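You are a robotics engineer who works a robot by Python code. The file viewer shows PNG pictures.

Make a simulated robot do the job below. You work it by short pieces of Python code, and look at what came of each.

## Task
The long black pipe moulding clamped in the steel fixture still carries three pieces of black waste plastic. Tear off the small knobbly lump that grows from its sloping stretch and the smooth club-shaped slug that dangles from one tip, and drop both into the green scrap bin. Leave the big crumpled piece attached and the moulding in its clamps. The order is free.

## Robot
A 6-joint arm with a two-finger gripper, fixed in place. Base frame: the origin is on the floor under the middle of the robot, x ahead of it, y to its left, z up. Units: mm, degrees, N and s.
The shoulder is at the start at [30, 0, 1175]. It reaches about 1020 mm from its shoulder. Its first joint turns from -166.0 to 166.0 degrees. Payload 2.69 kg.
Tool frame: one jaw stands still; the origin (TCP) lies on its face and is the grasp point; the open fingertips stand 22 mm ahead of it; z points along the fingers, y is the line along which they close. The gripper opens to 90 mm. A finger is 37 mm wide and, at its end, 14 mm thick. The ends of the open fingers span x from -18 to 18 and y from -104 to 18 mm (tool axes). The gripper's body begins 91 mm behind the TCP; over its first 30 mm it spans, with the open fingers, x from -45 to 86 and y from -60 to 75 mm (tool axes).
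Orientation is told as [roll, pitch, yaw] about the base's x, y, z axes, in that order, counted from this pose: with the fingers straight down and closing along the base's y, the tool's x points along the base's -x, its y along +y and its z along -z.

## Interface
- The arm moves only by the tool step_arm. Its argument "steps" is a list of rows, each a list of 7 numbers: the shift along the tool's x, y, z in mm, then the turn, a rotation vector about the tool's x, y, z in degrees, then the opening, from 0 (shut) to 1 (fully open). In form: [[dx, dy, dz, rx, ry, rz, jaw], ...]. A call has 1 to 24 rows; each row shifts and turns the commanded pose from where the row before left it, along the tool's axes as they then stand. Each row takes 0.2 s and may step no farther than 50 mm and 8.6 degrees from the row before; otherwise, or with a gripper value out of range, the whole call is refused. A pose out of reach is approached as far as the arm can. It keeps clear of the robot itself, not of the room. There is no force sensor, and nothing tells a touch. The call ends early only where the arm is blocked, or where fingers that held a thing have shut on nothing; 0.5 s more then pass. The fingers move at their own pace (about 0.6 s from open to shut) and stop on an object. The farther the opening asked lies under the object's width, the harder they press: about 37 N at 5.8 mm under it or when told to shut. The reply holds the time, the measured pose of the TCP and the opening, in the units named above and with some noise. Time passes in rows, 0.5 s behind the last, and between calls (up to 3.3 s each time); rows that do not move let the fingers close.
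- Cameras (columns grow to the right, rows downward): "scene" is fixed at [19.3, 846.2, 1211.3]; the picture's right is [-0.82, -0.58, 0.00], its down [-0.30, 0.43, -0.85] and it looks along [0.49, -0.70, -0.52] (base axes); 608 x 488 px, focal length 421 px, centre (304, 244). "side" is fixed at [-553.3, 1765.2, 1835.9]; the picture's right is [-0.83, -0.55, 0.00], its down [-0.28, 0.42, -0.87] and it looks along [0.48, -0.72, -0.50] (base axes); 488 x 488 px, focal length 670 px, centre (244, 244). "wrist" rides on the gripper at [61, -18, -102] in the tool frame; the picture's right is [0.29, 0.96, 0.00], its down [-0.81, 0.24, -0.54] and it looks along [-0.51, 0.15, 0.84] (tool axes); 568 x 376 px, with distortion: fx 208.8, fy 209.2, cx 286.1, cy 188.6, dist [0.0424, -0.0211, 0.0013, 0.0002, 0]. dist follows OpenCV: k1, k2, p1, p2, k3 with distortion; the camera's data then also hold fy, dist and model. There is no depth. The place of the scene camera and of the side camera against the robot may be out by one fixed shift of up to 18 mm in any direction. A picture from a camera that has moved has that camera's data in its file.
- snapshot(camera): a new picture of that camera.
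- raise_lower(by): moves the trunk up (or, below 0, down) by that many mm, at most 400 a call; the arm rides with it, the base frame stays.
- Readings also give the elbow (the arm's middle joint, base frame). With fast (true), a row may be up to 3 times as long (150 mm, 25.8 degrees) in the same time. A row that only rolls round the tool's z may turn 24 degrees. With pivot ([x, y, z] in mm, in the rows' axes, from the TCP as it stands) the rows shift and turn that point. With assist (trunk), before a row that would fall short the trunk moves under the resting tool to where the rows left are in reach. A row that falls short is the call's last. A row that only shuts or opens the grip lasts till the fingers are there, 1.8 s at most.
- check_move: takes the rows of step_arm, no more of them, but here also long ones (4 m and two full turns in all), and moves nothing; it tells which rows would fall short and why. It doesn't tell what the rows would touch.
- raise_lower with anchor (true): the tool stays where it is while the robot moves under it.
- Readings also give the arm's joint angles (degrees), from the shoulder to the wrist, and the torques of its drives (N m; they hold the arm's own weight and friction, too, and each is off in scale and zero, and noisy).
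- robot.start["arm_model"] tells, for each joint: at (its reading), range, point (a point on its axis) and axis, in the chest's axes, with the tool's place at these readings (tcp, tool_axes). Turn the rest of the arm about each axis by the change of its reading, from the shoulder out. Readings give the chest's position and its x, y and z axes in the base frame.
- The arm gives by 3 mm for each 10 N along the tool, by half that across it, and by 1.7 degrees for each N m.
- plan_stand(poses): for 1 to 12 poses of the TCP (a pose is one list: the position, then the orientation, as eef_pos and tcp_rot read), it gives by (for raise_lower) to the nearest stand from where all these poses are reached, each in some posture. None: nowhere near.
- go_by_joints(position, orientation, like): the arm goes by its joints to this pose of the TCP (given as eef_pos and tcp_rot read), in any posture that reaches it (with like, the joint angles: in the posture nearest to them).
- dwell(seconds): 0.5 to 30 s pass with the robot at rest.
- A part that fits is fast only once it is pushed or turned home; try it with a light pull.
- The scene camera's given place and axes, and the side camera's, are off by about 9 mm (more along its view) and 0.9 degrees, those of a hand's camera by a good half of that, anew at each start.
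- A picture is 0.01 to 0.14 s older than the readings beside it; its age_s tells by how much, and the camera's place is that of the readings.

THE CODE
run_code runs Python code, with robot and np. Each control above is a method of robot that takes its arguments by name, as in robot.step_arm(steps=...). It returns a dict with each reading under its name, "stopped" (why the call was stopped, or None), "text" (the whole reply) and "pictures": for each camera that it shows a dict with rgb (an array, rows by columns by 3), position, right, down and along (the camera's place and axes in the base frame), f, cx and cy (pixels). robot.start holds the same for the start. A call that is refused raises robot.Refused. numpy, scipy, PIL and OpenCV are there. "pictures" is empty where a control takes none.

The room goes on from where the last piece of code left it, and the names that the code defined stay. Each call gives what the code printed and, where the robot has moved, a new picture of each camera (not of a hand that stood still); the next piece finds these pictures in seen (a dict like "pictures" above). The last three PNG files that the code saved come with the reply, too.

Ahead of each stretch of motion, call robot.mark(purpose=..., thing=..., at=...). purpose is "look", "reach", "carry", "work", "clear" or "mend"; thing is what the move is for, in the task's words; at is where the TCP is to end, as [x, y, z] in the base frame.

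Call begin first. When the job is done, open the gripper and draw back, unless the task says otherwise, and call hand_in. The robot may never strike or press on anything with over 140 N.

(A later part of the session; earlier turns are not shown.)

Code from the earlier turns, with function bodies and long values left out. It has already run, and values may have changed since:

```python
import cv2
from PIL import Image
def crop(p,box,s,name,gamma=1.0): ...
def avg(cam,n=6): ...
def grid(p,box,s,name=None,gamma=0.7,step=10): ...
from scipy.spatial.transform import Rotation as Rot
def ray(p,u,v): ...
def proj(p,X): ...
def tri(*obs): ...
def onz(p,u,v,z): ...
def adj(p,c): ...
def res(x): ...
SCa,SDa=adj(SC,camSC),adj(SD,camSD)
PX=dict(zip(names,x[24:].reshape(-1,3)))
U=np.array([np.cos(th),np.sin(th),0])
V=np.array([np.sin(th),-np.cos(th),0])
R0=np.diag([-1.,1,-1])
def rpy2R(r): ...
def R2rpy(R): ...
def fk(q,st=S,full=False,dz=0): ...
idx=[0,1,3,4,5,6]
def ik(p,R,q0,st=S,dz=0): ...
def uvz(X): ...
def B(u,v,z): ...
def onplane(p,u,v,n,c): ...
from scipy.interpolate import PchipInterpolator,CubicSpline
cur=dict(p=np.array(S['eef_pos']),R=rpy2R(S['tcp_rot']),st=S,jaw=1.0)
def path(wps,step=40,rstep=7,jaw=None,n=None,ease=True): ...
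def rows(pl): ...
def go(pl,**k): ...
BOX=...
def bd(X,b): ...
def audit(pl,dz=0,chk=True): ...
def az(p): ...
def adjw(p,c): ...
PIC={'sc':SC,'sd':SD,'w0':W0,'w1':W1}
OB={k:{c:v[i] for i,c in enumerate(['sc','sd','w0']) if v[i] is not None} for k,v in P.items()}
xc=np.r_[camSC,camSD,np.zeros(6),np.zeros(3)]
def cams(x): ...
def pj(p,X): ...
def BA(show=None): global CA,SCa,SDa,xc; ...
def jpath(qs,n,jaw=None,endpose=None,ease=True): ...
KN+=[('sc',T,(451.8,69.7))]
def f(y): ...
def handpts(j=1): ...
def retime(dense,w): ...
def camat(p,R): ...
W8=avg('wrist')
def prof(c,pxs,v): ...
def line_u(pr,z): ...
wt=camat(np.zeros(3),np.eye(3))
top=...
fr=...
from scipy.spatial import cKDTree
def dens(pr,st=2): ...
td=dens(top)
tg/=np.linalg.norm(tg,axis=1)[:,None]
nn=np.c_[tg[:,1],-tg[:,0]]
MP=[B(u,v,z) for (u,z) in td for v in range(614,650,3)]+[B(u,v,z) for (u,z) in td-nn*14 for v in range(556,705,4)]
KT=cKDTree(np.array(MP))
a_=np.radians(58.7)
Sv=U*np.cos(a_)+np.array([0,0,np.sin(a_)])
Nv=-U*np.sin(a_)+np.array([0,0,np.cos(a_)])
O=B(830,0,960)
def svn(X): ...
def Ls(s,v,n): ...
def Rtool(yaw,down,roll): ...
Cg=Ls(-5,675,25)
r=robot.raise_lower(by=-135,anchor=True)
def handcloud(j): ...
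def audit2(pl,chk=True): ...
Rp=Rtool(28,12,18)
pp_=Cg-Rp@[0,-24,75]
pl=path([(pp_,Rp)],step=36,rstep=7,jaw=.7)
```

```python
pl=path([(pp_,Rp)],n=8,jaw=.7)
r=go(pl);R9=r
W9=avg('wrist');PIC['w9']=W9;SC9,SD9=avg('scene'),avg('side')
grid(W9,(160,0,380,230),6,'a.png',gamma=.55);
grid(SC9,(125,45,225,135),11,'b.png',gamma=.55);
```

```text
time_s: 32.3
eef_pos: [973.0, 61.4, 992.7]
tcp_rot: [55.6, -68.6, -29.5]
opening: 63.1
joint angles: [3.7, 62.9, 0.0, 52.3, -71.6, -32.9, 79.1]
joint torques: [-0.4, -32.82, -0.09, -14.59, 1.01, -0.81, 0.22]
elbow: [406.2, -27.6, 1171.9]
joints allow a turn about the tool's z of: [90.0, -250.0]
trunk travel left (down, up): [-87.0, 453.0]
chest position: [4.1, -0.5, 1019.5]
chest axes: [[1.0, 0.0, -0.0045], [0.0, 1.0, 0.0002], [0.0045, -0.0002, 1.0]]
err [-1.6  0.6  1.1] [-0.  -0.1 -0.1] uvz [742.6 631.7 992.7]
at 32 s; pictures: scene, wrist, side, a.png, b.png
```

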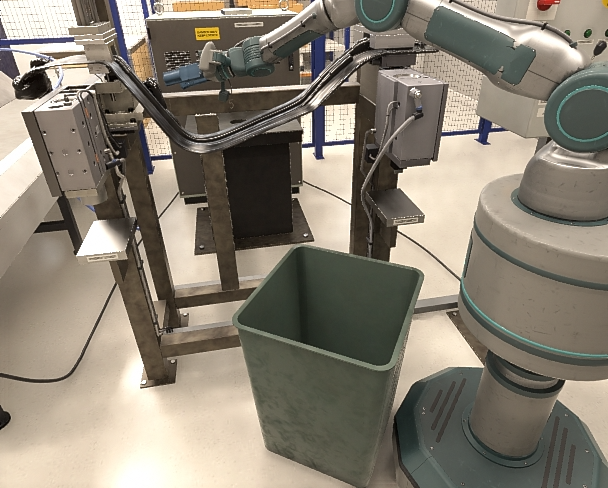

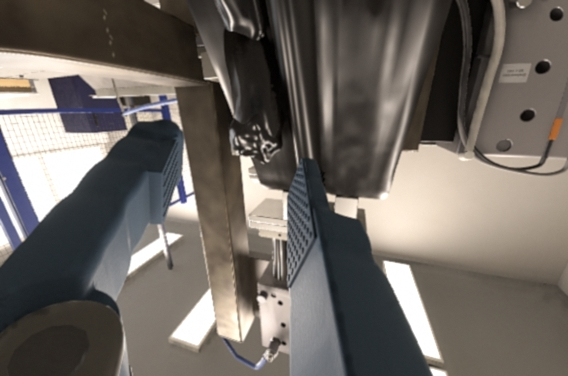

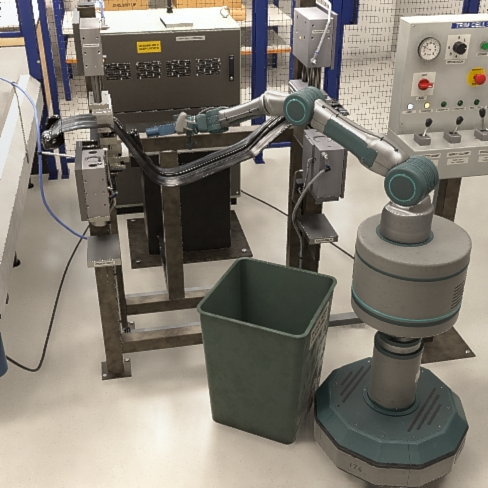

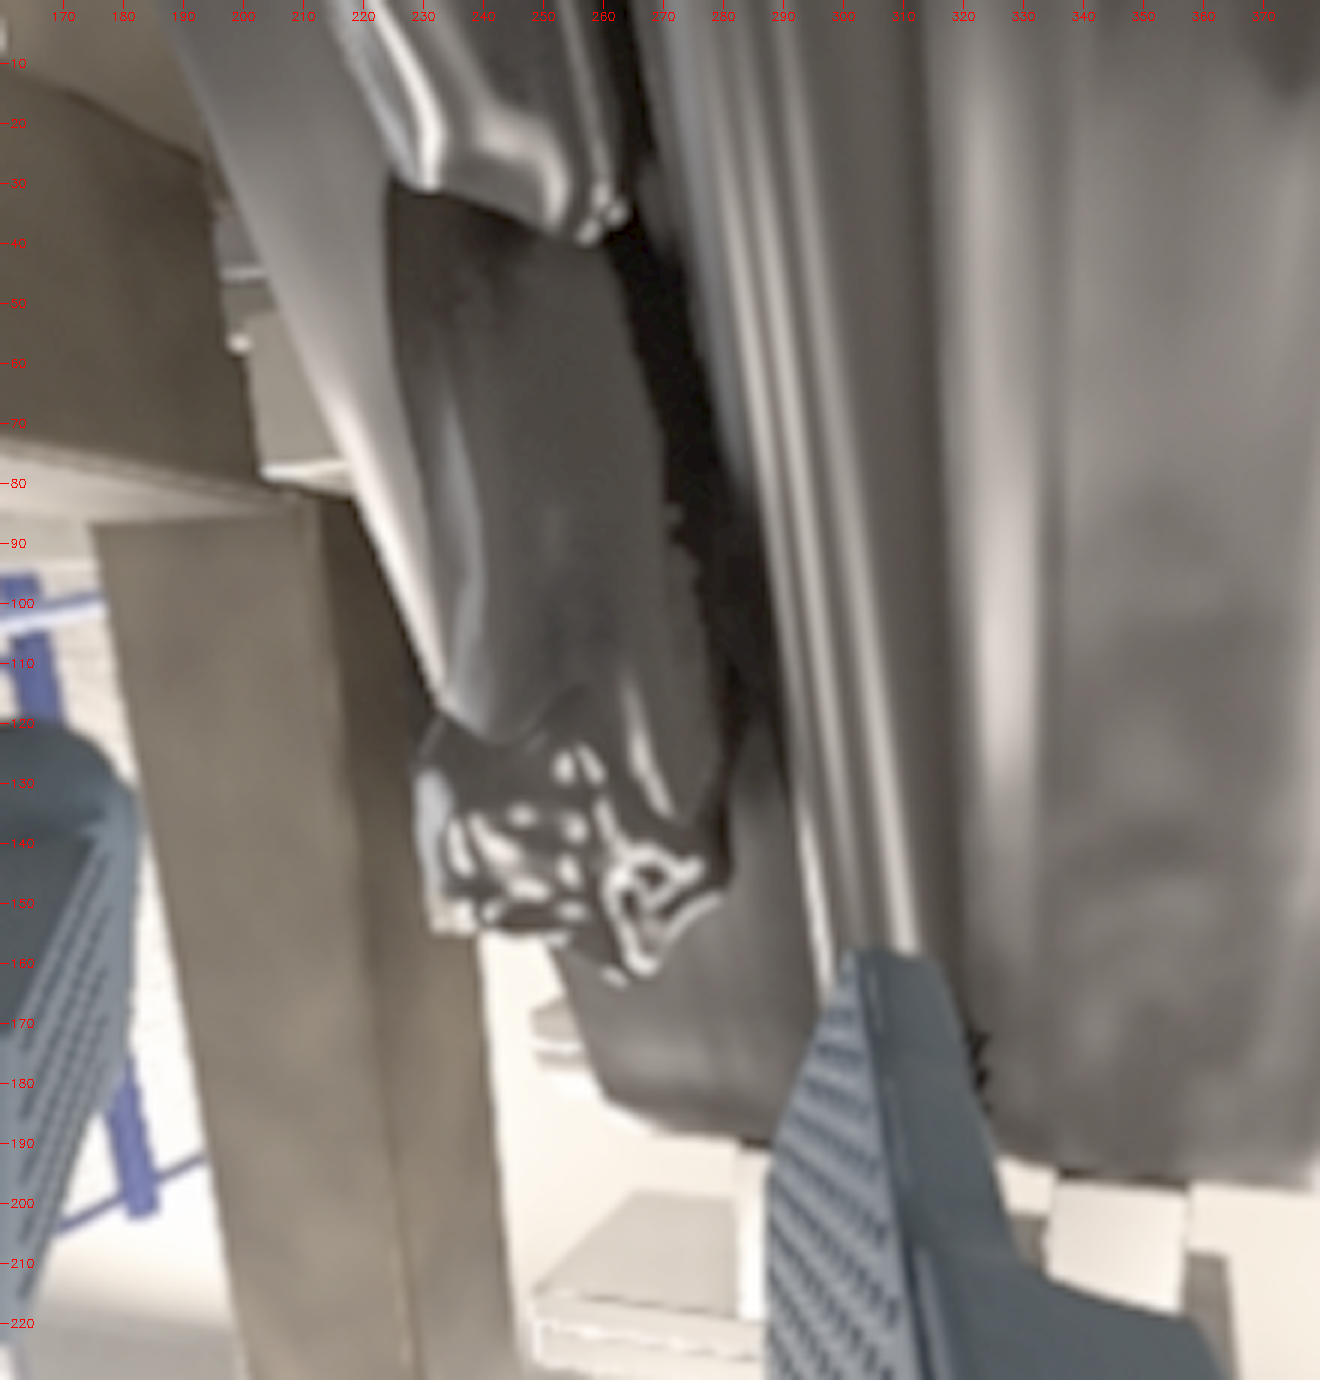

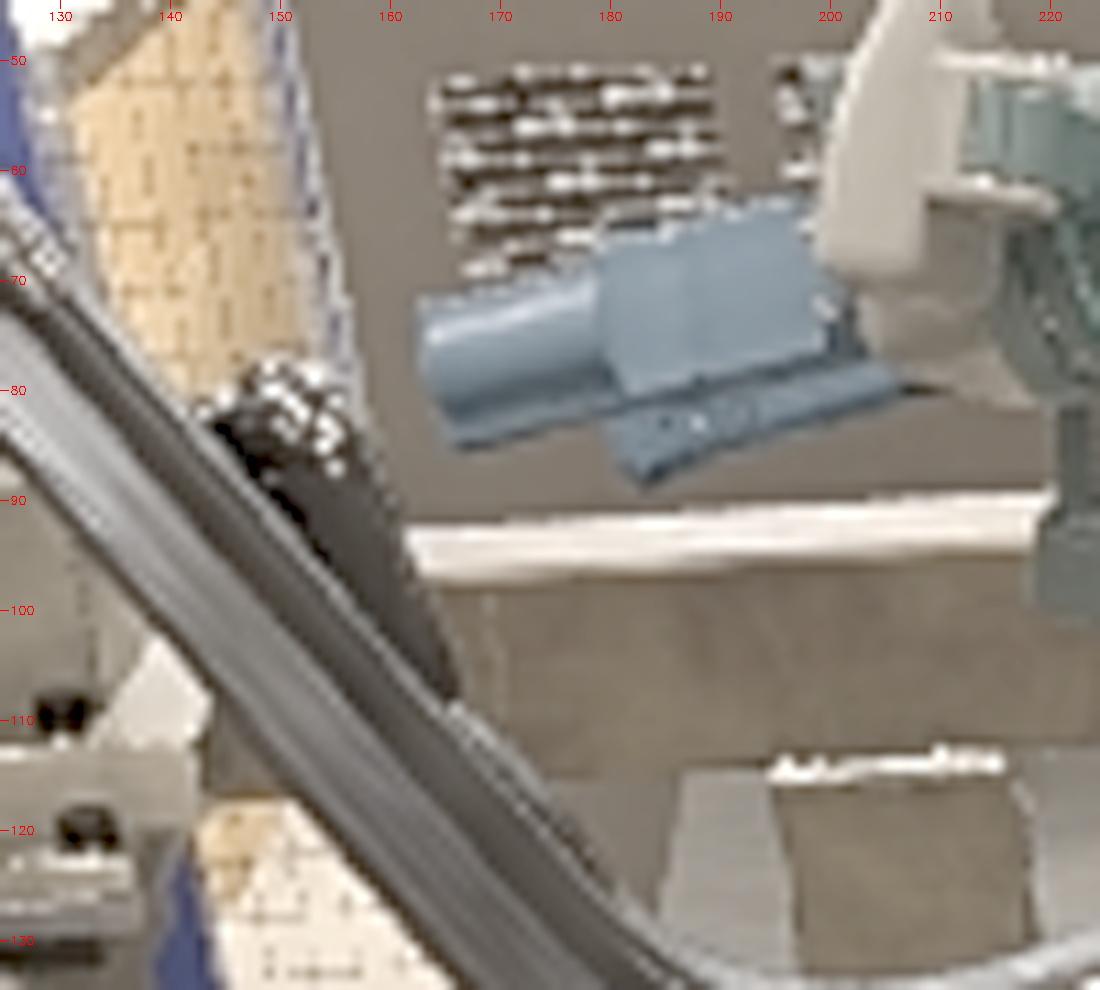

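```python
T=np.array(R9['eef_pos'])+rpy2R(R9['tcp_rot'])@[0,11,21];print(proj(SCa,T));KN+=[('sc',T,(163.8,78.5))]
OB['tail']={'sc':(166,109),'sd':(143,152)}
OB['t1']={'w8':(249.5,68),'w9':(231,28)};OB['t2']={'w8':(259.5,73),'w9':(261,36)}
OB['head']={'w8':(255,142),'w9':(263,163)}
OB['cl']={'w8':(250,183.5),'w9':(266,198)}
del OB['lump']['w8'],OB['lump']['w2']
BA(['lump','tail','t1','t2','head','cl'])
w8,w9,w2=CA['w8'],CA['w9'],CA['w2']
Image.fromarray(np.hstack([grid(W8,(228,55,288,155),10,gamma=.45,step=5),grid(W9,(205,0,315,200),5,gamma=.45)])).save('a.png')
for nm,vs,ws,w9s,ss in[('front',(550,555,560),[(330,40),(328,100),(326.5,160)],[(447,10),(420,100),(392,180)],[(120,80),(140,103.5),(152,117.5)]),
 ('ribrear',(635,640,645,650,655),[(261.5,75),(269.5,125),(274,160)],[(281,70),(290,120),(295,160)],[(140,79.5),(150,91.5),(162,106)]),
 ('ribhi',(625,630,635,640),[(269,75),(276,120),(282,160)],[(293,30),(304,100),(310,150)],[(140,79.5),(150,91.5),(162,106)]),
 ('rear',(690,700,710),[(236,40),(245.5,85),(257,145),(260.5,163)],[(189,5),(218,80),(251,157),(259,178)],None)]:
    for v in vs:print(nm,v,[np.array(line_u(prof(c,px,v),960)) for c,px in[(w8,ws),(w9,w9s),(SCa,ss)] if px])
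```

```text
[165.4  78.6]
[7.92, -6.78, -14.14, 0.94, -0.85, -1.18, -6.94, 2.21, -2.66, -0.08, -0.09, 0.17, 1.02, -0.62, 1.31, 0.21, 0.42, -0.39, 0.25, -1.52, -5.47] 43.53475354895051
lump [1056.6   74.5  977.1] [811.8 680.4 977.1] {'sc': 0.2, 'sd': 0.2}
tail [1019.8   71.4  908. ] [783.1 657.1 908. ] {'sc': 0.1, 'sd': 0.1}
t1 [1030.8   56.3  901.9] [780.6 675.6 901.9] {'w8': 0.8, 'w9': 0.3}
t2 [1021.1   72.4  906.6] [784.8 657.2 906.6] {'w8': 1.1, 'w9': 0.3}
head [1061.1   84.7  998.1] [822.2 676.2 998.1] {'w8': 0.4, 'w9': 0.2}
cl [1136.   114.9 1072.2] [ 896.9  706.5 1072.2] {'w8': 14.0, 'w9': 2.0}
front 550 [array([826.3,  58.5]), array([837.5,  61.8]), array([832.9,  59.3])]
front 555 [array([835. ,  58.5]), array([817. ,  61.8]), array([834.6,  59.3])]
front 560 [array([843.7,  58.5]), array([796.6,  61.8]), array([836.2,  59.3])]
ribrear 635 [array([800.6,  58.3]), array([771.8,  60.3]), array([811.5,  59. ])]
ribrear 640 [array([805.5,  58.3]), array([789.7,  60.3]), array([813.,  59.])]
ribrear 645 [array([810.4,  58.3]), array([807.6,  60.3]), array([814.4,  59. ])]
ribrear 650 [array([815.3,  58.3]), array([825.4,  60.3]), array([815.9,  59. ])]
ribrear 655 [array([820.2,  58.3]), array([843.3,  60.3]), array([817.3,  59. ])]
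ribhi 625 [array([807. ,  56.2]), array([776.8,  49.3]), array([808.7,  59. ])]
ribhi 630 [array([812.4,  56.2]), array([801.9,  49.3]), array([810.1,  59. ])]
ribhi 635 [array([817.7,  56.2]), array([826.9,  49.3]), array([811.5,  59. ])]
ribhi 640 [array([823. ,  56.2]), array([851.9,  49.3]), array([813.,  59.])]
rear 690 [array([814.2,  58.1]), array([802.3,  57.1])]
rear 700 [array([822.6,  58.1]), array([819.8,  57.1])]
rear 710 [array([831. ,  58.1]), array([837.4,  57.1])]
at 32 s; pictures: a.png
```

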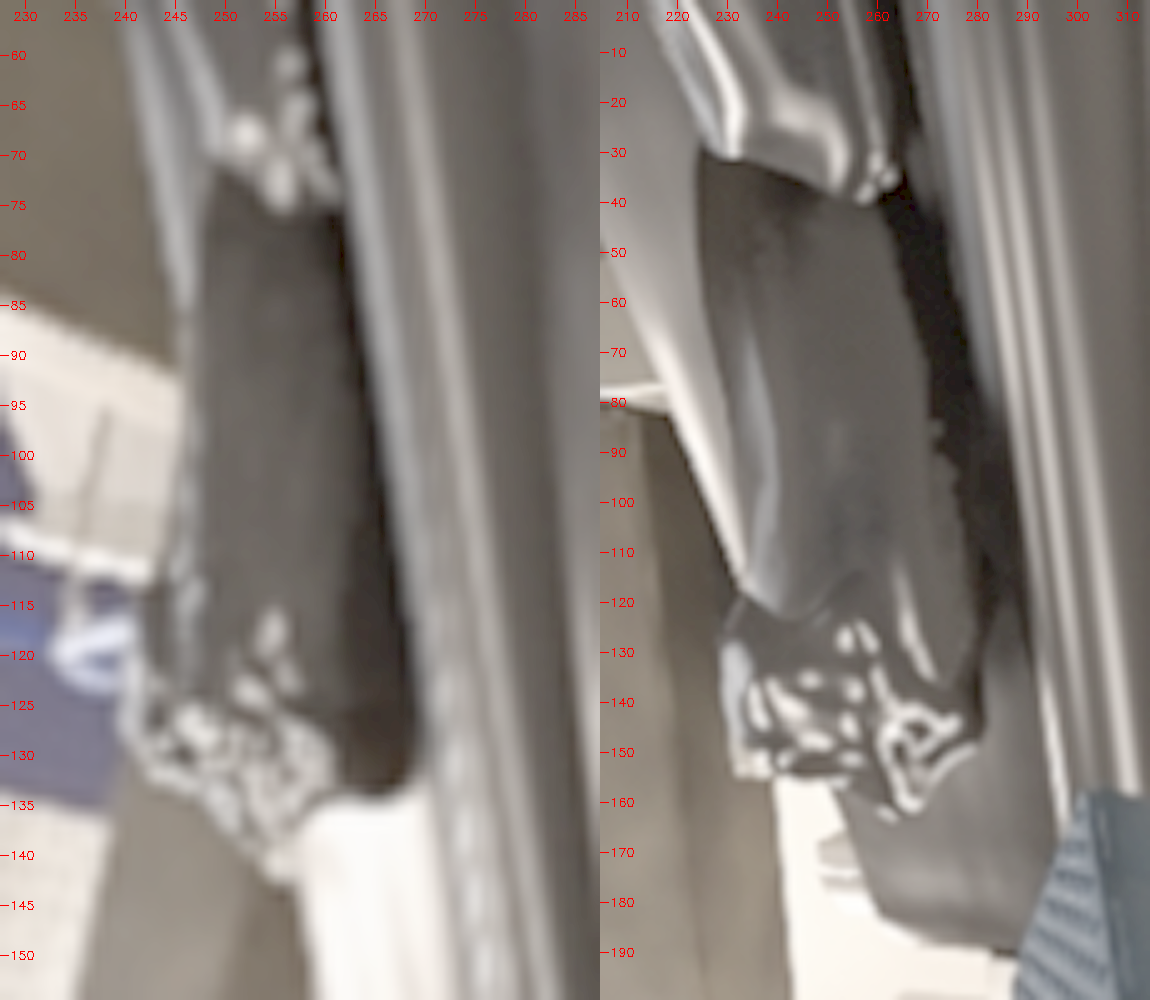

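```python
del OB['cl'],OB['head']
BA(['lump','tail','t1','t2'])
w8,w9,w2=CA['w8'],CA['w9'],CA['w2']
poly9=[(224,30),(223.5,50),(228,75),(231,100),(233,118),(228.5,128),(231,155),(254,157),(262,164),(268,162),(281,148),(281,120),(275,92),(271,80),(262,42)]
poly8=[(248,72),(246,95),(243.5,111),(241,113),(239.5,126),(242,132),(247,135),(254,142),(257,142),(261,134),(262,120),(262,100),(260.5,76)]
poly8b=poly8[:10]+[(268,133),(269,120),(265,98),(261.5,76)]
polys=[(130,81),(142,81),(146,79.5),(149,76.5),(154,77.5),(157,82),(161,92),(166.5,108),(160,115),(130,100)]
def inside(c,poly,X):
    m=np.zeros((2000,2600),np.uint8);cv2.fillPoly(m,[np.round(np.array(poly)*4).astype(np.int32)],1)
    px=np.round(proj(c,X)*4).astype(int);ok=(px>=0).all(1)&(px[:,0]<2600)&(px[:,1]<2000);o=np.zeros(len(X),bool);o[ok]=m[px[ok,1],px[ok,0]]>0;return o
g=np.array(np.meshgrid(np.arange(-80,35,1.),np.arange(635,715,1.),np.arange(2,50,1.))).reshape(3,-1).T
X=O+g[:,:1]*Sv+g[:,1:2]*V+g[:,2:]*Nv
b_=inside(w9,poly9,X)&inside(SCa,polys,X);m1=b_&inside(w8,poly8,X);m2=b_&inside(w8,poly8b,X)
HULL=X[m1]
ims=[]
for s_ in(-50,-35,-25,-15,-5,5,12,18):
    im=np.full((400,400,3),255,np.uint8)
    for m,c in((m2,(190,190,255)),(m1,(60,60,60))):
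        for a in g[m&(g[:,0]==s_)]:cv2.rectangle(im,(int((a[1]-630)*4.5)-2,int(320-a[2]*4.5)-2),(int((a[1]-630)*4.5)+2,int(320-a[2]*4.5)+2),c,-1)
    for v in range(640,715,10):cv2.line(im,(int((v-630)*4.5),60),(int((v-630)*4.5),330),(0,200,0));cv2.putText(im,str(v),(int((v-630)*4.5)-14,350),0,.45,(0,0,0))
    for n_ in range(0,51,10):cv2.line(im,(0,int(320-n_*4.5)),(400,int(320-n_*4.5)),(0,200,0));cv2.putText(im,str(n_),(2,int(318-n_*4.5)),0,.45,(0,0,0))
    cv2.rectangle(im,(0,int(320-15*4.5)),(int(18*4.5),320),(255,0,0),2);cv2.putText(im,'s=%d'%s_,(150,30),0,.7,(0,0,0));ims.append(im)
Image.fromarray(np.vstack([np.hstack(ims[:4]),np.hstack(ims[4:])])).save('a.png')
wt=camat(np.zeros(3),np.eye(3))
for hw in(14,15,16):print(onplane(wt,301,157.5,[1,0,0],hw),onplane(wt,286.5,195,[1,0,0],-hw),onplane(wt,312.5,237,[1,0,0],hw),onplane(wt,288,285,[1,0,0],-hw))
for nm,vs,ws,w9s,ss in[('ribrear',(640,645,650),[(261.5,75),(269.5,125),(274,160)],[(281,70),(290,120),(295,160)],[(140,79.5),(150,91.5),(162,106)])]:
    for v in vs:print(nm,v,[np.array(line_u(prof(c,px,v),960)) for c,px in[(w8,ws),(w9,w9s),(SCa,ss)] if px])
```

```text
[9.51, -7.29, -15.17, 0.91, -0.87, -1.25, -4.83, 3.06, -4.24, -0.12, -0.11, 0.1, -0.13, -1.15, 1.91, 0.19, 0.32, -0.38, 1.25, -1.35, -6.58] 26.869611219968164
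lump [1057.7   72.3  976.7] [811.  682.7 976.7] {'sc': 0.2, 'sd': 0.2}
tail [1020.8   69.2  907.6] [782.4 659.4 907.6] {'sc': 0.1, 'sd': 0.1}
t1 [1030.2   54.9  902.2] [779.2 676.2 902.2] {'w8': 0.7, 'w9': 0.2}
t2 [1020.9   70.9  906.7] [783.6 658.1 906.7] {'w8': 1.0, 'w9': 0.3}
[14.   5.3 18.7] [-14.    4.6  16.7] [ 14.    5.  -48.7] [-14.    4.9 -48.8]
[15.   4.8 16.2] [-15.    4.9  18.3] [ 15.    4.4 -49.8] [-15.    5.2 -48.2]
[16.   4.2 13.7] [-16.    5.2  19.8] [ 16.    3.9 -50.9] [-16.    5.6 -47.5]
ribrear 640 [array([803.1,  58.4]), array([784.6,  60.5]), array([811.8,  59. ])]
ribrear 645 [array([808. ,  58.4]), array([802.4,  60.5]), array([813.2,  59. ])]
ribrear 650 [array([812.9,  58.4]), array([820.2,  60.5]), array([814.7,  59. ])]
at 32 s; pictures: a.png
```

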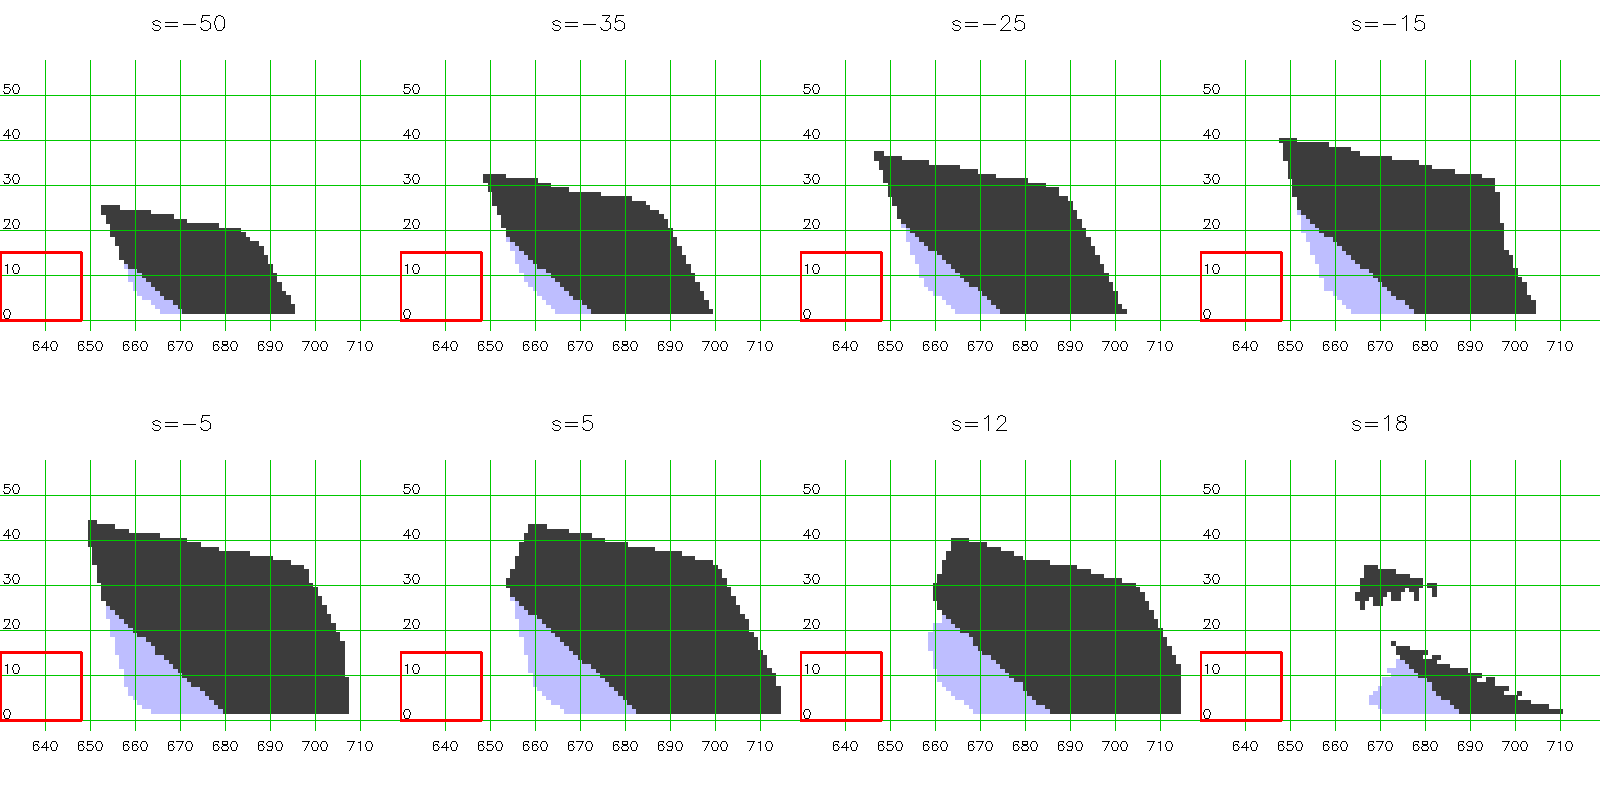

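```python
# rounded model of the lump: ellipses along s  (s, v, n, half v, half n)
sec=np.array([[-70,672,3,14,11],[-50,673,8,16.5,14.5],[-35,673,13,18,15.5],[-25,673.5,16,19,16.5],[-15,675,19,21,17],[-5,677.5,22,22.5,17],[5,680,23,23,16.5],[12,682,23,19,13],[17,680,23,9,7]])
ss=np.arange(-70,17.1,1.5);ph=np.linspace(0,2*np.pi,72,endpoint=False)
LM=np.array([Ls(s_,v_+a*np.cos(t),n_+b*np.sin(t)) for s_ in ss for v_,n_,a,b in[[np.interp(s_,sec[:,0],sec[:,i]) for i in range(1,5)]] for t in ph])
def overlay(pic,cam,box,sc,sets,gamma=.5):
    c=grid(pic,box,sc,gamma=gamma)
    for Xs,col in sets:
        for a,b in np.atleast_2d(proj(cam,Xs)):cv2.circle(c,(int((a-box[0]+.5)*sc),int((b-box[1]+.5)*sc)),1,col,-1)
    return c
ring=LM.reshape(len(ss),72,3)[::6].reshape(-1,3)
Image.fromarray(np.hstack([overlay(W8,w8,(228,55,288,155),8,[(ring,(255,0,0))]),overlay(W9,w9,(205,0,315,200),4,[(ring,(255,0,0))]),overlay(SC9,SCa,(135,68,172,118),16,[(ring,(255,0,0))])])).save('a.png')
def mdist(X):
    g=svn(X);v,n=g[:,1],g[:,2]
    d=np.hypot(np.maximum(0,np.maximum(v-644,618-v)),np.maximum(0,n-11.5))-5
    return np.minimum(d,n-3)
FT=np.array([(x_,y_,z_) for z_ in np.arange(-10,21.1,1.55) for x_,y_ in[(17,4.5),(18,7),(18,12),(16.5,15.5),(12,18),(5,18.5),(0,18.5),(-12,18),(-18,10)]])
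for yaw,down in[(24,0),(23,6),(21,10),(18,14),(14,18)]:
  for roll in(0,10,20,30):
    R=Rtool(yaw,down,roll);H=Ls(-2,678,22)
    for xh in(0,7):
        for zh in np.arange(5,40,.5):
            p=H-R@[xh,0,zh];Lt=(LM-p)@R;m=(abs(Lt[:,0])<17)&(Lt[:,2]<21)
            if m.sum()==0:break
            i=np.argmax(np.where(m,Lt[:,1],-99));p=p+R@[0,Lt[i,1]-4.5,0]
            if mdist(p+FT@R.T).min()>0:break
        Lt=(LM-p)@R;mm=(abs(Lt[:,0])<17)&(np.hypot(np.maximum(0,abs(Lt[:,0])-5),np.maximum(0,Lt[:,2]-7))<12)
        j=np.argmin(np.where(mm,Lt[:,1],99));q,e=ik(p,R,[0,80,0,25,-80,-20,90],cur['st'])
        print(yaw,down,roll,xh,'zh',zh,'fix',Lt[i],'mov',Lt[j],'fullw %.0f..%.0f'%(Lt[abs(Lt[:,0]-Lt[j,0])<3,1].min(),Lt[abs(Lt[:,0]-Lt[i,0])<3,1].max()),'J4 %.0f e%.1f'%(q[3],e))
```

```text
24 0 0 0 zh 36.0 fix [15.2  4.5 20.7] mov [  5.  -21.8  18.6] fullw -36..7 J4 34 e0.0
24 0 0 7 zh 32.0 fix [16.1  4.5 20.8] mov [  4.8 -27.9  18.9] fullw -39..5 J4 32 e0.0
24 0 10 0 zh 33.5 fix [ 8.   4.5 20.9] mov [ 11.5 -26.7  16.7] fullw -35..7 J4 32 e0.0
24 0 10 7 zh 29.0 fix [10.9  4.5 20.9] mov [  4.7 -31.1  18.8] fullw -38..5 J4 29 e0.0
24 0 20 0 zh 30.5 fix [ 4.3  4.5 20.8] mov [ 12.2 -33.4  16.2] fullw -38..7 J4 30 e0.0
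24 0 20 7 zh 25.0 fix [ 8.   4.5 20.4] mov [ 10.7 -36.7  17.3] fullw -39..5 J4 25 e0.0
24 0 30 0 zh 27.5 fix [ 2.8  4.5 20.8] mov [ 14.5 -41.5  14.2] fullw -45..5 J4 27 e0.0
24 0 30 7 zh 5.5 fix [11.7  4.5  0.9] mov [ 16.4 -41.4   3.4] fullw -43..4 J4 12 e13.0
23 6 0 0 zh 34.5 fix [13.6  4.5 20.9] mov [  6.9 -23.8  18.7] fullw -36..7 J4 34 e0.0
23 6 0 7 zh 31.0 fix [15.7  4.5 20.8] mov [  3.  -28.5  18.7] fullw -39..5 J4 32 e0.0
23 6 10 0 zh 32.0 fix [ 4.7  4.5 20.6] mov [  9.9 -27.5  17.5] fullw -35..7 J4 32 e0.0
23 6 10 7 zh 28.5 fix [10.4  4.5 20.6] mov [  5.7 -31.3  18.6] fullw -37..5 J4 29 e0.0
23 6 20 0 zh 30.0 fix [ 2.6  4.5 21. ] mov [ 10.3 -32.7  17.2] fullw -38..6 J4 30 e0.0
23 6 20 7 zh 25.5 fix [ 8.5  4.5 19.9] mov [  7.9 -35.5  18.5] fullw -38..5 J4 25 e0.0
23 6 30 0 zh 27.5 fix [ 4.3  4.5 20.7] mov [ 12.6 -39.8  16.3] fullw -44..5 J4 28 e0.0
23 6 30 7 zh 7.5 fix [12.9  4.5  3.2] mov [ 16.8 -41.2   4.9] fullw -43..4 J4 12 e11.7
21 10 0 0 zh 33.5 fix [ 6.9  4.5 20.9] mov [  4.7 -24.4  19. ] fullw -36..7 J4 34 e0.0
21 10 0 7 zh 31.0 fix [13.4  4.5 21. ] mov [  3.8 -28.5  18.9] fullw -38..5 J4 32 e0.0
21 10 10 0 zh 32.0 fix [ 7.7  4.5 20.9] mov [  9.2 -26.6  17.8] fullw -35..6 J4 33 e0.0
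21 10 10 7 zh 29.0 fix [ 6.   4.5 20.6] mov [  4.7 -30.4  18.8] fullw -37..6 J4 29 e0.0
21 10 20 0 zh 30.5 fix [ 1.8  4.5 21. ] mov [  7.9 -31.6  18.4] fullw -38..6 J4 31 e0.0
21 10 20 7 zh 26.5 fix [ 8.9  4.5 19.8] mov [  9.8 -34.   17.5] fullw -38..5 J4 26 e0.0
21 10 30 0 zh 28.5 fix [ 4.8  4.5 20.6] mov [  8.8 -36.9  18.3] fullw -42..5 J4 29 e0.0
21 10 30 7 zh 9.0 fix [13.2  4.5  3.6] mov [ 16.7 -41.    8.4] fullw -43..5 J4 12 e10.7
18 14 0 0 zh 33.5 fix [ 3.3  4.5 20.8] mov [  4.1 -23.2  19. ] fullw -35..7 J4 34 e0.0
18 14 0 7 zh 31.5 fix [12.8  4.5 21. ] mov [  4.6 -27.   18.7] fullw -37..5 J4 32 e0.0
18 14 10 0 zh 33.0 fix [-0.   4.5 20.8] mov [  8.8 -23.7  18.1] fullw -34..8 J4 33 e0.0
18 14 10 7 zh 30.0 fix [ 5.3  4.5 20.7] mov [ 10.4 -28.2  17.5] fullw -36..6 J4 29 e0.0
18 14 20 0 zh 31.5 fix [ 2.5  4.5 20.7] mov [  7.4 -29.1  18.6] fullw -37..6 J4 32 e0.0
18 14 20 7 zh 28.0 fix [ 9.5  4.5 19.9] mov [  8.9 -31.8  17.8] fullw -37..5 J4 26 e0.0
18 14 30 0 zh 29.5 fix [ 5.3  4.5 20.2] mov [ 10.1 -34.4  17.5] fullw -42..5 J4 29 e0.0
18 14 30 7 zh 10.5 fix [6.9 4.5 8.3] mov [ 16.1 -40.7  10.8] fullw -42..5 J4 12 e10.4
14 18 0 0 zh 34.0 fix [ 1.5  4.5 20.9] mov [ -2.6 -20.9  18.8] fullw -34..7 J4 33 e0.0
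14 18 0 7 zh 32.5 fix [ 7.5  4.5 20.8] mov [  4.1 -23.4  18.3] fullw -35..7 J4 30 e0.0
14 18 10 0 zh 34.0 fix [-1.9  4.5 21. ] mov [  7.3 -21.4  18.4] fullw -34..8 J4 32 e0.0
14 18 10 7 zh 31.5 fix [ 6.3  4.5 20.6] mov [  8.4 -25.6  18. ] fullw -35..6 J4 28 e0.0
14 18 20 0 zh 33.0 fix [ 1.9  4.5 21. ] mov [  8.  -25.7  18.4] fullw -37..6 J4 31 e0.0
14 18 20 7 zh 29.5 fix [10.2  4.5 19.8] mov [  8.4 -29.3  18.2] fullw -36..5 J4 24 e0.0
14 18 30 0 zh 31.5 fix [ 5.9  4.5 20.6] mov [  9.2 -30.2  18.2] fullw -40..6 J4 28 e0.0
14 18 30 7 zh 12.5 fix [7.7 4.5 9.6] mov [ 16.6 -40.2   9.7] fullw -43..4 J4 12 e11.3
at 32 s; pictures: a.png
```

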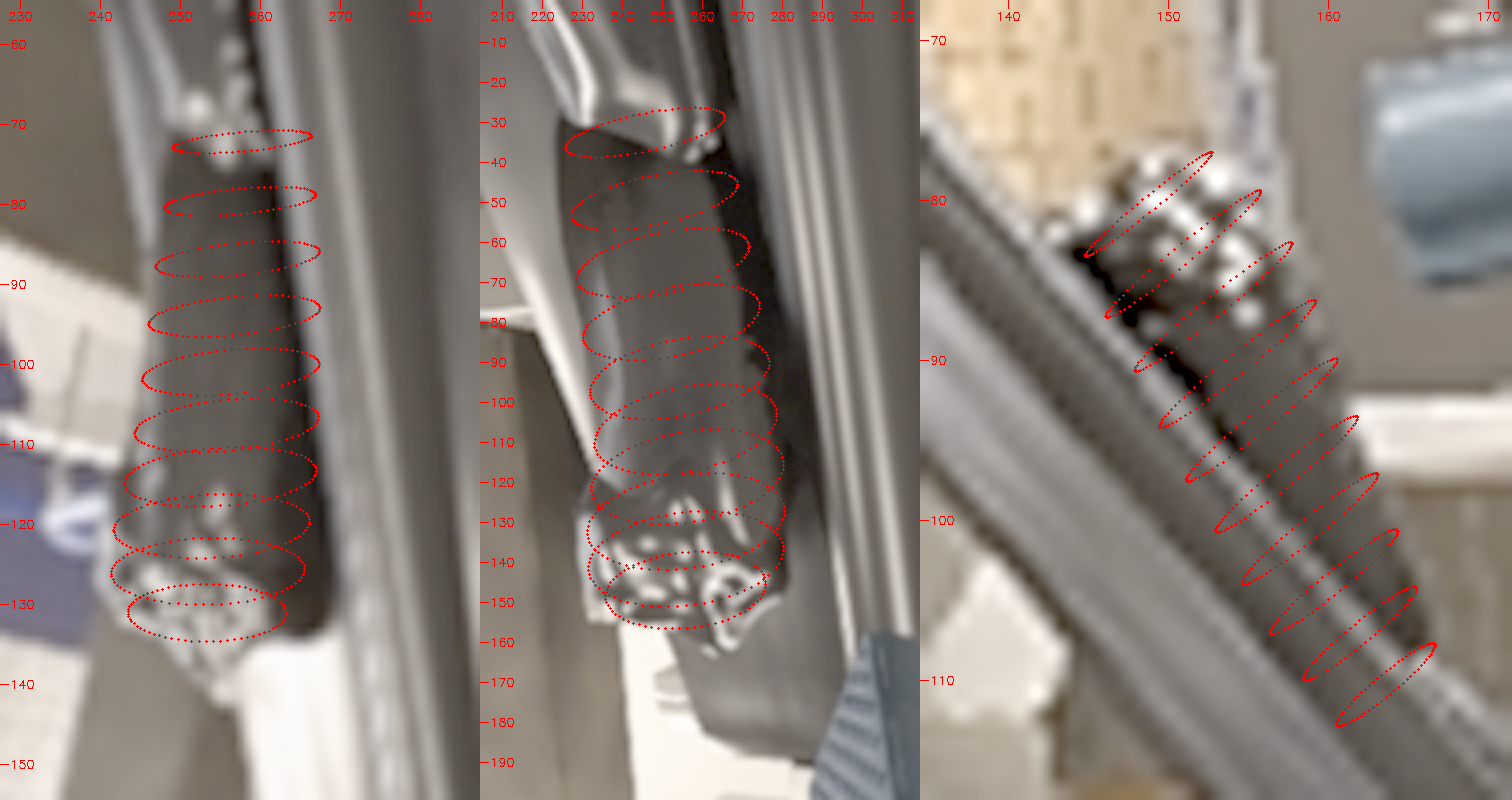

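```python
for a,b in[((246.5,127),(241,141)),((255,120),(266,126)),((252,123.5),(255,127)),((258,130),(267,147)),((256.5,138.5),(267,160)),((255,142),(262,163)),((240,125),(231,135)),((243,131),(233,153)),((268,133),(280,149)),((246,112),(238,100))]:
    X_,e=tri((w8,*a),(w9,*b));print(a,b,svn(X_),e,proj(SCa,X_))
def model(sec):
    ss=np.arange(-70,17.1,1.);ph=np.linspace(0,2*np.pi,120,endpoint=False)
    f=PchipInterpolator(sec[:,0],sec[:,1:])(ss)
    M=O+ss[:,None,None]*Sv+(f[:,0,None]+f[:,2,None]*np.cos(ph))[...,None]*V+(f[:,1,None]+f[:,3,None]*np.sin(ph))[...,None]*Nv
    N=np.cross(np.gradient(M,axis=0),np.roll(M,-1,1)-np.roll(M,1,1));N/=np.linalg.norm(N,axis=2)[...,None]
    if (N[40,0]@V)<0:N=-N
    return M.reshape(-1,3),N.reshape(-1,3)
sec2=np.array([[-70,674,3,13,11],[-50,675,9,16,13],[-35,674,15,18,13],[-25,674,19,19,13],[-15,675,22,21,13],[-5,677.5,24,23,14],[5,680,24,24,15],[12,682,23,21,13],[17,680,23,9,7]])
MS=[model(sec),model(sec2)]
def grasp(yaw,down,roll,xh,M,N,zmin=17):
    R=Rtool(yaw,down,roll);H=Ls(-2,678,22)
    for zh in np.arange(zmin,40,.5):
        p=H-R@[xh,0,zh];Lt=(M-p)@R;m=(abs(Lt[:,0])<17)&(Lt[:,2]<21)
        i=np.argmax(np.where(m,Lt[:,1],-99));p=p+R@[0,Lt[i,1]-4.5,0]
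        if mdist(p+FT@R.T).min()>0:break
    Lt=(M-p)@R;mm=(abs(Lt[:,0])<17)&(np.hypot(np.maximum(0,abs(Lt[:,0])-5),np.maximum(0,Lt[:,2]-7))<12)
    j=np.argmin(np.where(mm,Lt[:,1],99));d=M[i]-M[j];d/=np.linalg.norm(d)
    return p,R,zh,Lt[i],Lt[j],np.degrees(np.arccos([N[i]@d,-N[j]@d]))
for yaw,down in[(24,0),(24,-4),(27,0)]:
 for roll in(16,21,26,31):
  for xh in(4,8,12,15):
    o=[grasp(yaw,down,roll,xh,*m) for m in MS];q,e=ik(o[0][0],o[0][1],[0,80,0,25,-80,-20,90],cur['st'])
    print(yaw,down,roll,xh,*['| zh %.1f f%s m%s ang%s'%(a[2],a[3][[0,2]].round(),a[4].round(),a[5].round()) for a in o],'J4 %.0f e%.1f'%(q[3],e))
```

```text
(246.5, 127) (241, 141) [  4.8 694.   25.1] [1.3 1.3] [151.6  80.9]
(255, 120) (266, 126) [-12.4 664.6  27.1] [1.6 1.6] [155.3  88. ]
(252, 123.5) (255, 127) [ -5.4 678.2  22.5] [3.8 3.8] [152.8  85.8]
(258, 130) (267, 147) [  7.8 668.9  24.2] [1.6 1.6] [149.4  81.9]
(256.5, 138.5) (267, 160) [ 20.4 670.7  28.5] [1.2 1.2] [147.3  76.7]
(255, 142) (262, 163) [ 28.6 679.   26. ] [0.2 0.2] [144.8  74.1]
(240, 125) (231, 135) [ -2.2 699.3  30.8] [4.4 4.4] [155.3  81.5]
(243, 131) (233, 153) [ 14.  703.8  28.7] [0.6 0.6] [150.7  76.6]
(268, 133) (280, 149) [ 16.4 660.3  13.7] [3.6 3.6] [143.6  82.1]
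(246, 112) (238, 100) [-25.8 685.8  22.8] [7.4 7.4] [158.5  91.6]
24 0 16 4 | zh 29.0 f[ 6. 21.] m[ 12. -33.  17.] ang[29. 39.] | zh 29.5 f[ 5. 21.] m[ 11. -34.  17.] ang[30. 47.] J4 29 e0.0
24 0 16 8 | zh 26.0 f[ 7. 21.] m[ 12. -35.  17.] ang[20. 34.] | zh 26.5 f[ 7. 21.] m[ 12. -36.  17.] ang[18. 41.] J4 26 e0.0
24 0 16 12 | zh 22.0 f[12. 19.] m[ 13. -37.  16.] ang[ 3. 24.] | zh 23.0 f[11. 19.] m[  7. -38.  19.] ang[ 6. 32.] J4 20 e0.0
24 0 16 15 | zh 17.0 f[15. 14.] m[ 11. -38.  16.] ang[ 9. 18.] | zh 18.0 f[14. 14.] m[  9. -40.  18.] ang[ 9. 20.] J4 12 e2.3
24 0 21 4 | zh 27.0 f[ 4. 20.] m[ 12. -36.  17.] ang[26. 37.] | zh 28.0 f[ 4. 21.] m[ 11. -37.  17.] ang[27. 44.] J4 27 e0.0
24 0 21 8 | zh 24.0 f[ 9. 21.] m[ 12. -37.  17.] ang[ 7. 27.] | zh 24.0 f[ 9. 20.] m[ 11. -39.  17.] ang[ 7. 30.] J4 23 e0.0
24 0 21 12 | zh 17.0 f[13. 14.] m[ 12. -38.  17.] ang[ 4. 14.] | zh 19.5 f[13. 15.] m[ 11. -39.  18.] ang[ 1. 18.] J4 12 e2.6
24 0 21 15 | zh 17.0 f[16. 14.] m[ 12. -38.  16.] ang[ 7. 17.] | zh 17.0 f[16. 13.] m[ 12. -40.  17.] ang[ 4. 16.] J4 12 e3.0
24 0 26 4 | zh 25.5 f[ 6. 21.] m[ 14. -39.  15.] ang[18. 40.] | zh 26.0 f[ 6. 21.] m[ 13. -41.  15.] ang[18. 43.] J4 25 e0.0
24 0 26 8 | zh 21.0 f[11. 18.] m[ 15. -39.  14.] ang[11. 28.] | zh 21.5 f[ 9. 17.] m[ 14. -41.  15.] ang[ 7. 30.] J4 17 e0.0
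24 0 26 12 | zh 17.0 f[15. 14.] m[ 15. -39.  14.] ang[ 4. 18.] | zh 17.0 f[13. 13.] m[ 15. -41.  13.] ang[ 1. 19.] J4 12 e3.3
24 0 26 15 | zh 17.0 f[17. 14.] m[ 14. -38.  15.] ang[ 9. 16.] | zh 17.0 f[16. 13.] m[ 12. -39.  16.] ang[ 8. 12.] J4 12 e3.7
24 0 31 4 | zh 23.0 f[ 7. 20.] m[ 15. -42.  13.] ang[12. 42.] | zh 23.5 f[ 6. 20.] m[ 15. -44.  14.] ang[11. 42.] J4 21 e0.0
24 0 31 8 | zh 17.0 f[11. 14.] m[ 16. -41.  10.] ang[ 7. 34.] | zh 17.0 f[10. 14.] m[ 16. -44.  10.] ang[ 7. 37.] J4 12 e3.3
24 0 31 12 | zh 17.0 f[15. 14.] m[ 15. -39.  13.] ang[ 1. 21.] | zh 17.0 f[14. 14.] m[ 16. -41.  12.] ang[ 2. 26.] J4 12 e4.0
24 0 31 15 | zh 17.0 f[17. 14.] m[ 14. -38.  15.] ang[11. 20.] | zh 17.0 f[17. 15.] m[ 16. -40.  12.] ang[ 4. 25.] J4 12 e4.6
24 -4 16 4 | zh 29.5 f[ 7. 21.] m[ 11. -33.  17.] ang[27. 37.] | zh 30.0 f[ 4. 21.] m[ 11. -34.  17.] ang[32. 46.] J4 28 e0.0
24 -4 16 8 | zh 26.0 f[ 7. 21.] m[ 12. -35.  17.] ang[21. 32.] | zh 26.5 f[ 6. 21.] m[ 12. -36.  16.] ang[20. 40.] J4 25 e0.0
24 -4 16 12 | zh 22.0 f[11. 20.] m[  8. -37.  18.] ang[ 8. 23.] | zh 22.5 f[11. 19.] m[  8. -38.  18.] ang[ 4. 30.] J4 19 e0.0
24 -4 16 15 | zh 17.0 f[14. 15.] m[ 11. -38.  17.] ang[11. 16.] | zh 17.5 f[14. 14.] m[ 10. -40.  18.] ang[ 8. 18.] J4 12 e2.5
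24 -4 21 4 | zh 27.5 f[ 4. 21.] m[ 11. -36.  17.] ang[28. 35.] | zh 28.0 f[ 6. 21.] m[ 13. -38.  16.] ang[28. 42.] J4 26 e0.0
24 -4 21 8 | zh 24.0 f[ 8. 21.] m[ 12. -37.  17.] ang[ 8. 26.] | zh 24.0 f[ 8. 20.] m[ 12. -39.  17.] ang[ 8. 28.] J4 22 e0.0
24 -4 21 12 | zh 17.0 f[13. 14.] m[ 14. -39.  15.] ang[ 2. 15.] | zh 19.0 f[12. 15.] m[ 14. -40.  15.] ang[ 4. 19.] J4 12 e3.0
24 -4 21 15 | zh 17.0 f[16. 14.] m[ 13. -38.  16.] ang[ 5. 16.] | zh 17.0 f[15. 13.] m[ 13. -40.  16.] ang[ 3. 15.] J4 12 e3.1
24 -4 26 4 | zh 25.5 f[ 5. 21.] m[ 14. -40.  15.] ang[17. 39.] | zh 26.0 f[ 5. 21.] m[ 15. -42.  13.] ang[20. 45.] J4 24 e0.0
24 -4 26 8 | zh 20.5 f[10. 17.] m[ 13. -39.  15.] ang[ 8. 22.] | zh 21.0 f[ 9. 17.] m[ 16. -41.  12.] ang[ 9. 35.] J4 12 e0.3
24 -4 26 12 | zh 17.0 f[14. 14.] m[ 15. -39.  13.] ang[ 5. 20.] | zh 17.0 f[13. 13.] m[ 16. -41.  12.] ang[ 2. 20.] J4 12 e3.5
24 -4 26 15 | zh 17.0 f[17. 13.] m[ 13. -38.  16.] ang[ 6. 16.] | zh 17.0 f[16. 13.] m[ 13. -40.  15.] ang[ 6. 12.] J4 12 e3.8
24 -4 31 4 | zh 22.5 f[ 7. 19.] m[ 16. -43.  10.] ang[13. 45.] | zh 23.5 f[ 7. 19.] m[ 16. -45.  12.] ang[15. 44.] J4 18 e0.0
24 -4 31 8 | zh 17.0 f[11. 14.] m[ 17. -41.   9.] ang[ 8. 36.] | zh 17.0 f[11. 13.] m[ 17. -44.   8.] ang[11. 39.] J4 12 e3.8
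24 -4 31 12 | zh 17.0 f[15. 14.] m[ 15. -40.  13.] ang[ 2. 21.] | zh 17.0 f[15. 13.] m[ 16. -42.  10.] ang[ 6. 28.] J4 12 e4.2
24 -4 31 15 | zh 17.0 f[17. 13.] m[ 14. -38.  15.] ang[ 9. 19.] | zh 17.0 f[17. 14.] m[ 16. -40.  11.] ang[ 5. 26.] J4 12 e4.5
27 0 16 4 | zh 27.0 f[ 3. 21.] m[ 11. -35.  18.] ang[25. 33.] | zh 27.5 f[ 4. 21.] m[ 11. -36.  17.] ang[26. 40.] J4 19 e0.0
27 0 16 8 | zh 24.5 f[ 7. 20.] m[ 12. -36.  17.] ang[16. 29.] | zh 24.5 f[ 8. 21.] m[ 11. -38.  17.] ang[12. 32.] J4 12 e0.7
27 0 16 12 | zh 20.5 f[12. 18.] m[  7. -38.  18.] ang[ 5. 21.] | zh 21.5 f[11. 18.] m[  6. -39.  19.] ang[ 9. 27.] J4 12 e4.2
27 0 16 15 | zh 17.0 f[15. 14.] m[ 11. -39.  17.] ang[ 3. 15.] | zh 17.5 f[14. 14.] m[ 10. -40.  18.] ang[10. 16.] J4 12 e7.3
27 0 21 4 | zh 25.5 f[ 4. 21.] m[ 12. -37.  17.] ang[21. 31.] | zh 26.0 f[ 5. 21.] m[ 13. -39.  16.] ang[22. 38.] J4 13 e0.0
27 0 21 8 | zh 22.0 f[ 9. 20.] m[  9. -38.  18.] ang[ 1. 19.] | zh 22.5 f[ 9. 19.] m[ 12. -40.  17.] ang[ 6. 22.] J4 12 e3.1
27 0 21 12 | zh 17.0 f[13. 15.] m[ 10. -39.  18.] ang[ 7. 10.] | zh 18.5 f[13. 15.] m[ 12. -40.  16.] ang[ 3. 11.] J4 12 e7.7
27 0 21 15 | zh 17.0 f[16. 15.] m[ 13. -38.  16.] ang[ 7. 14.] | zh 17.0 f[16. 14.] m[ 10. -40.  18.] ang[ 7. 11.] J4 12 e8.1
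27 0 26 4 | zh 23.5 f[ 6. 21.] m[ 13. -40.  16.] ang[13. 31.] | zh 24.0 f[ 5. 21.] m[ 15. -42.  14.] ang[12. 41.] J4 12 e1.9
27 0 26 8 | zh 19.5 f[10. 17.] m[ 13. -40.  16.] ang[ 6. 19.] | zh 20.0 f[ 9. 17.] m[ 16. -41.  12.] ang[ 7. 31.] J4 12 e5.7
27 0 26 12 | zh 17.0 f[14. 14.] m[ 13. -39.  15.] ang[ 1. 15.] | zh 17.0 f[13. 14.] m[ 15. -41.  14.] ang[ 1. 14.] J4 12 e8.4
27 0 26 15 | zh 17.0 f[17. 13.] m[ 12. -38.  17.] ang[ 7. 14.] | zh 17.0 f[16. 14.] m[ 13. -40.  16.] ang[8. 8.] J4 12 e8.9
27 0 31 4 | zh 21.0 f[ 7. 18.] m[ 16. -42.  12.] ang[11. 41.] | zh 21.5 f[ 7. 18.] m[ 16. -45.  12.] ang[14. 42.] J4 12 e4.4
27 0 31 8 | zh 17.0 f[11. 14.] m[ 16. -41.  12.] ang[ 4. 27.] | zh 17.0 f[11. 13.] m[ 17. -43.   9.] ang[10. 37.] J4 12 e8.5
27 0 31 12 | zh 17.0 f[15. 14.] m[ 15. -40.  13.] ang[ 2. 21.] | zh 17.0 f[15. 13.] m[ 16. -41.  11.] ang[ 5. 24.] J4 12 e9.3
27 0 31 15 | zh 17.0 f[17. 13.] m[ 14. -38.  14.] ang[10. 20.] | zh 17.0 f[17. 14.] m[ 16. -40.  12.] ang[ 8. 24.] J4 12 e9.9
at 32 s; pictures: none, as the robot has not moved
```

```python
GL,RL,zh,fi,mo,an=grasp(23,1,22,11.5,*MS[0],zmin=19.5);print(GL,zh,fi,mo,an)
pl=path([(GL+RL@[-1,1.5,-27],RL)],n=5,jaw=.63)
audit2(pl+[(GL,RL,.6)])
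robot.mark(purpose='reach',thing='small knobbly lump',at=GL.round().tolist())
r=go(pl);R10=r
W10=avg('wrist');PIC['w10']=W10;SC10=avg('scene');w10=adjw(W10,xc[12:18])
Image.fromarray(np.hstack([grid(W10,(190,0,350,240),5,gamma=.5),overlay(W10,w10,(190,0,350,240),5,[(ring,(255,0,0)),(np.array([Ls(s_,648.5,14.5) for s_ in range(-60,60,3)]),(0,255,0))])])).save('a.png')
grid(SC10,(125,45,205,125),11,'b.png',gamma=.55);
```

```text
[1031.5   78.3  987.2] 19.5 [12.9  4.5 15.8] [ 11.9 -37.8  16.4] [ 1.9 20.4]
[979.  62. 991.] [  3.  65.  49. -70. -32.  79.] e0.0 fing 44 body 70 arm-mould 98 arm-box 67
[986.  64. 991.] [  3.  67.  48. -64. -32.  75.] e0.0 fing 37 body 66 arm-mould 90 arm-box 59
[994.  66. 990.] [  3.  69.  45. -58. -33.  72.] e0.0 fing 31 body 62 arm-mould 83 arm-box 50
[1002.   68.  989.] [  2.  71.  43. -53. -33.  68.] e0.0 fing 24 body 59 arm-mould 76 arm-box 39
[1006.   69.  989.] [  2.  72.  41. -50. -33.  67.] e0.0 fing 21 body 58 arm-mould 72 arm-box 33
[1032.   78.  987.] [  1.  84.  17. -69. -26.  88.] e0.0 fing 2 body 55 arm-mould 74 arm-box -22
every row is in reach
time_s: 33.8
eef_pos: [1006.7, 69.5, 990.4]
tcp_rot: [87.7, -68.3, -64.6]
opening: 56.2
joint angles: [1.9, 70.8, 0.0, 43.5, -49.4, -33.9, 65.5]
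joint torques: [0.59, -34.97, 0.48, -14.28, 0.9, -1.18, 0.0]
elbow: [424.8, -14.4, 1117.7]
joints allow a turn about the tool's z of: [100.0, -240.0]
trunk travel left (down, up): [-87.0, 453.0]
chest position: [4.3, -0.4, 1019.5]
chest axes: [[1.0, 0.0, -0.0046], [0.0, 1.0, 0.0001], [0.0046, -0.0001, 1.0]]
err [0.4 0.8 1.3] [-0.3 -0.  -0.3] uvz [772.4 649.3 990.4]
at 34 s; pictures: scene, wrist, side, a.png, b.png
```

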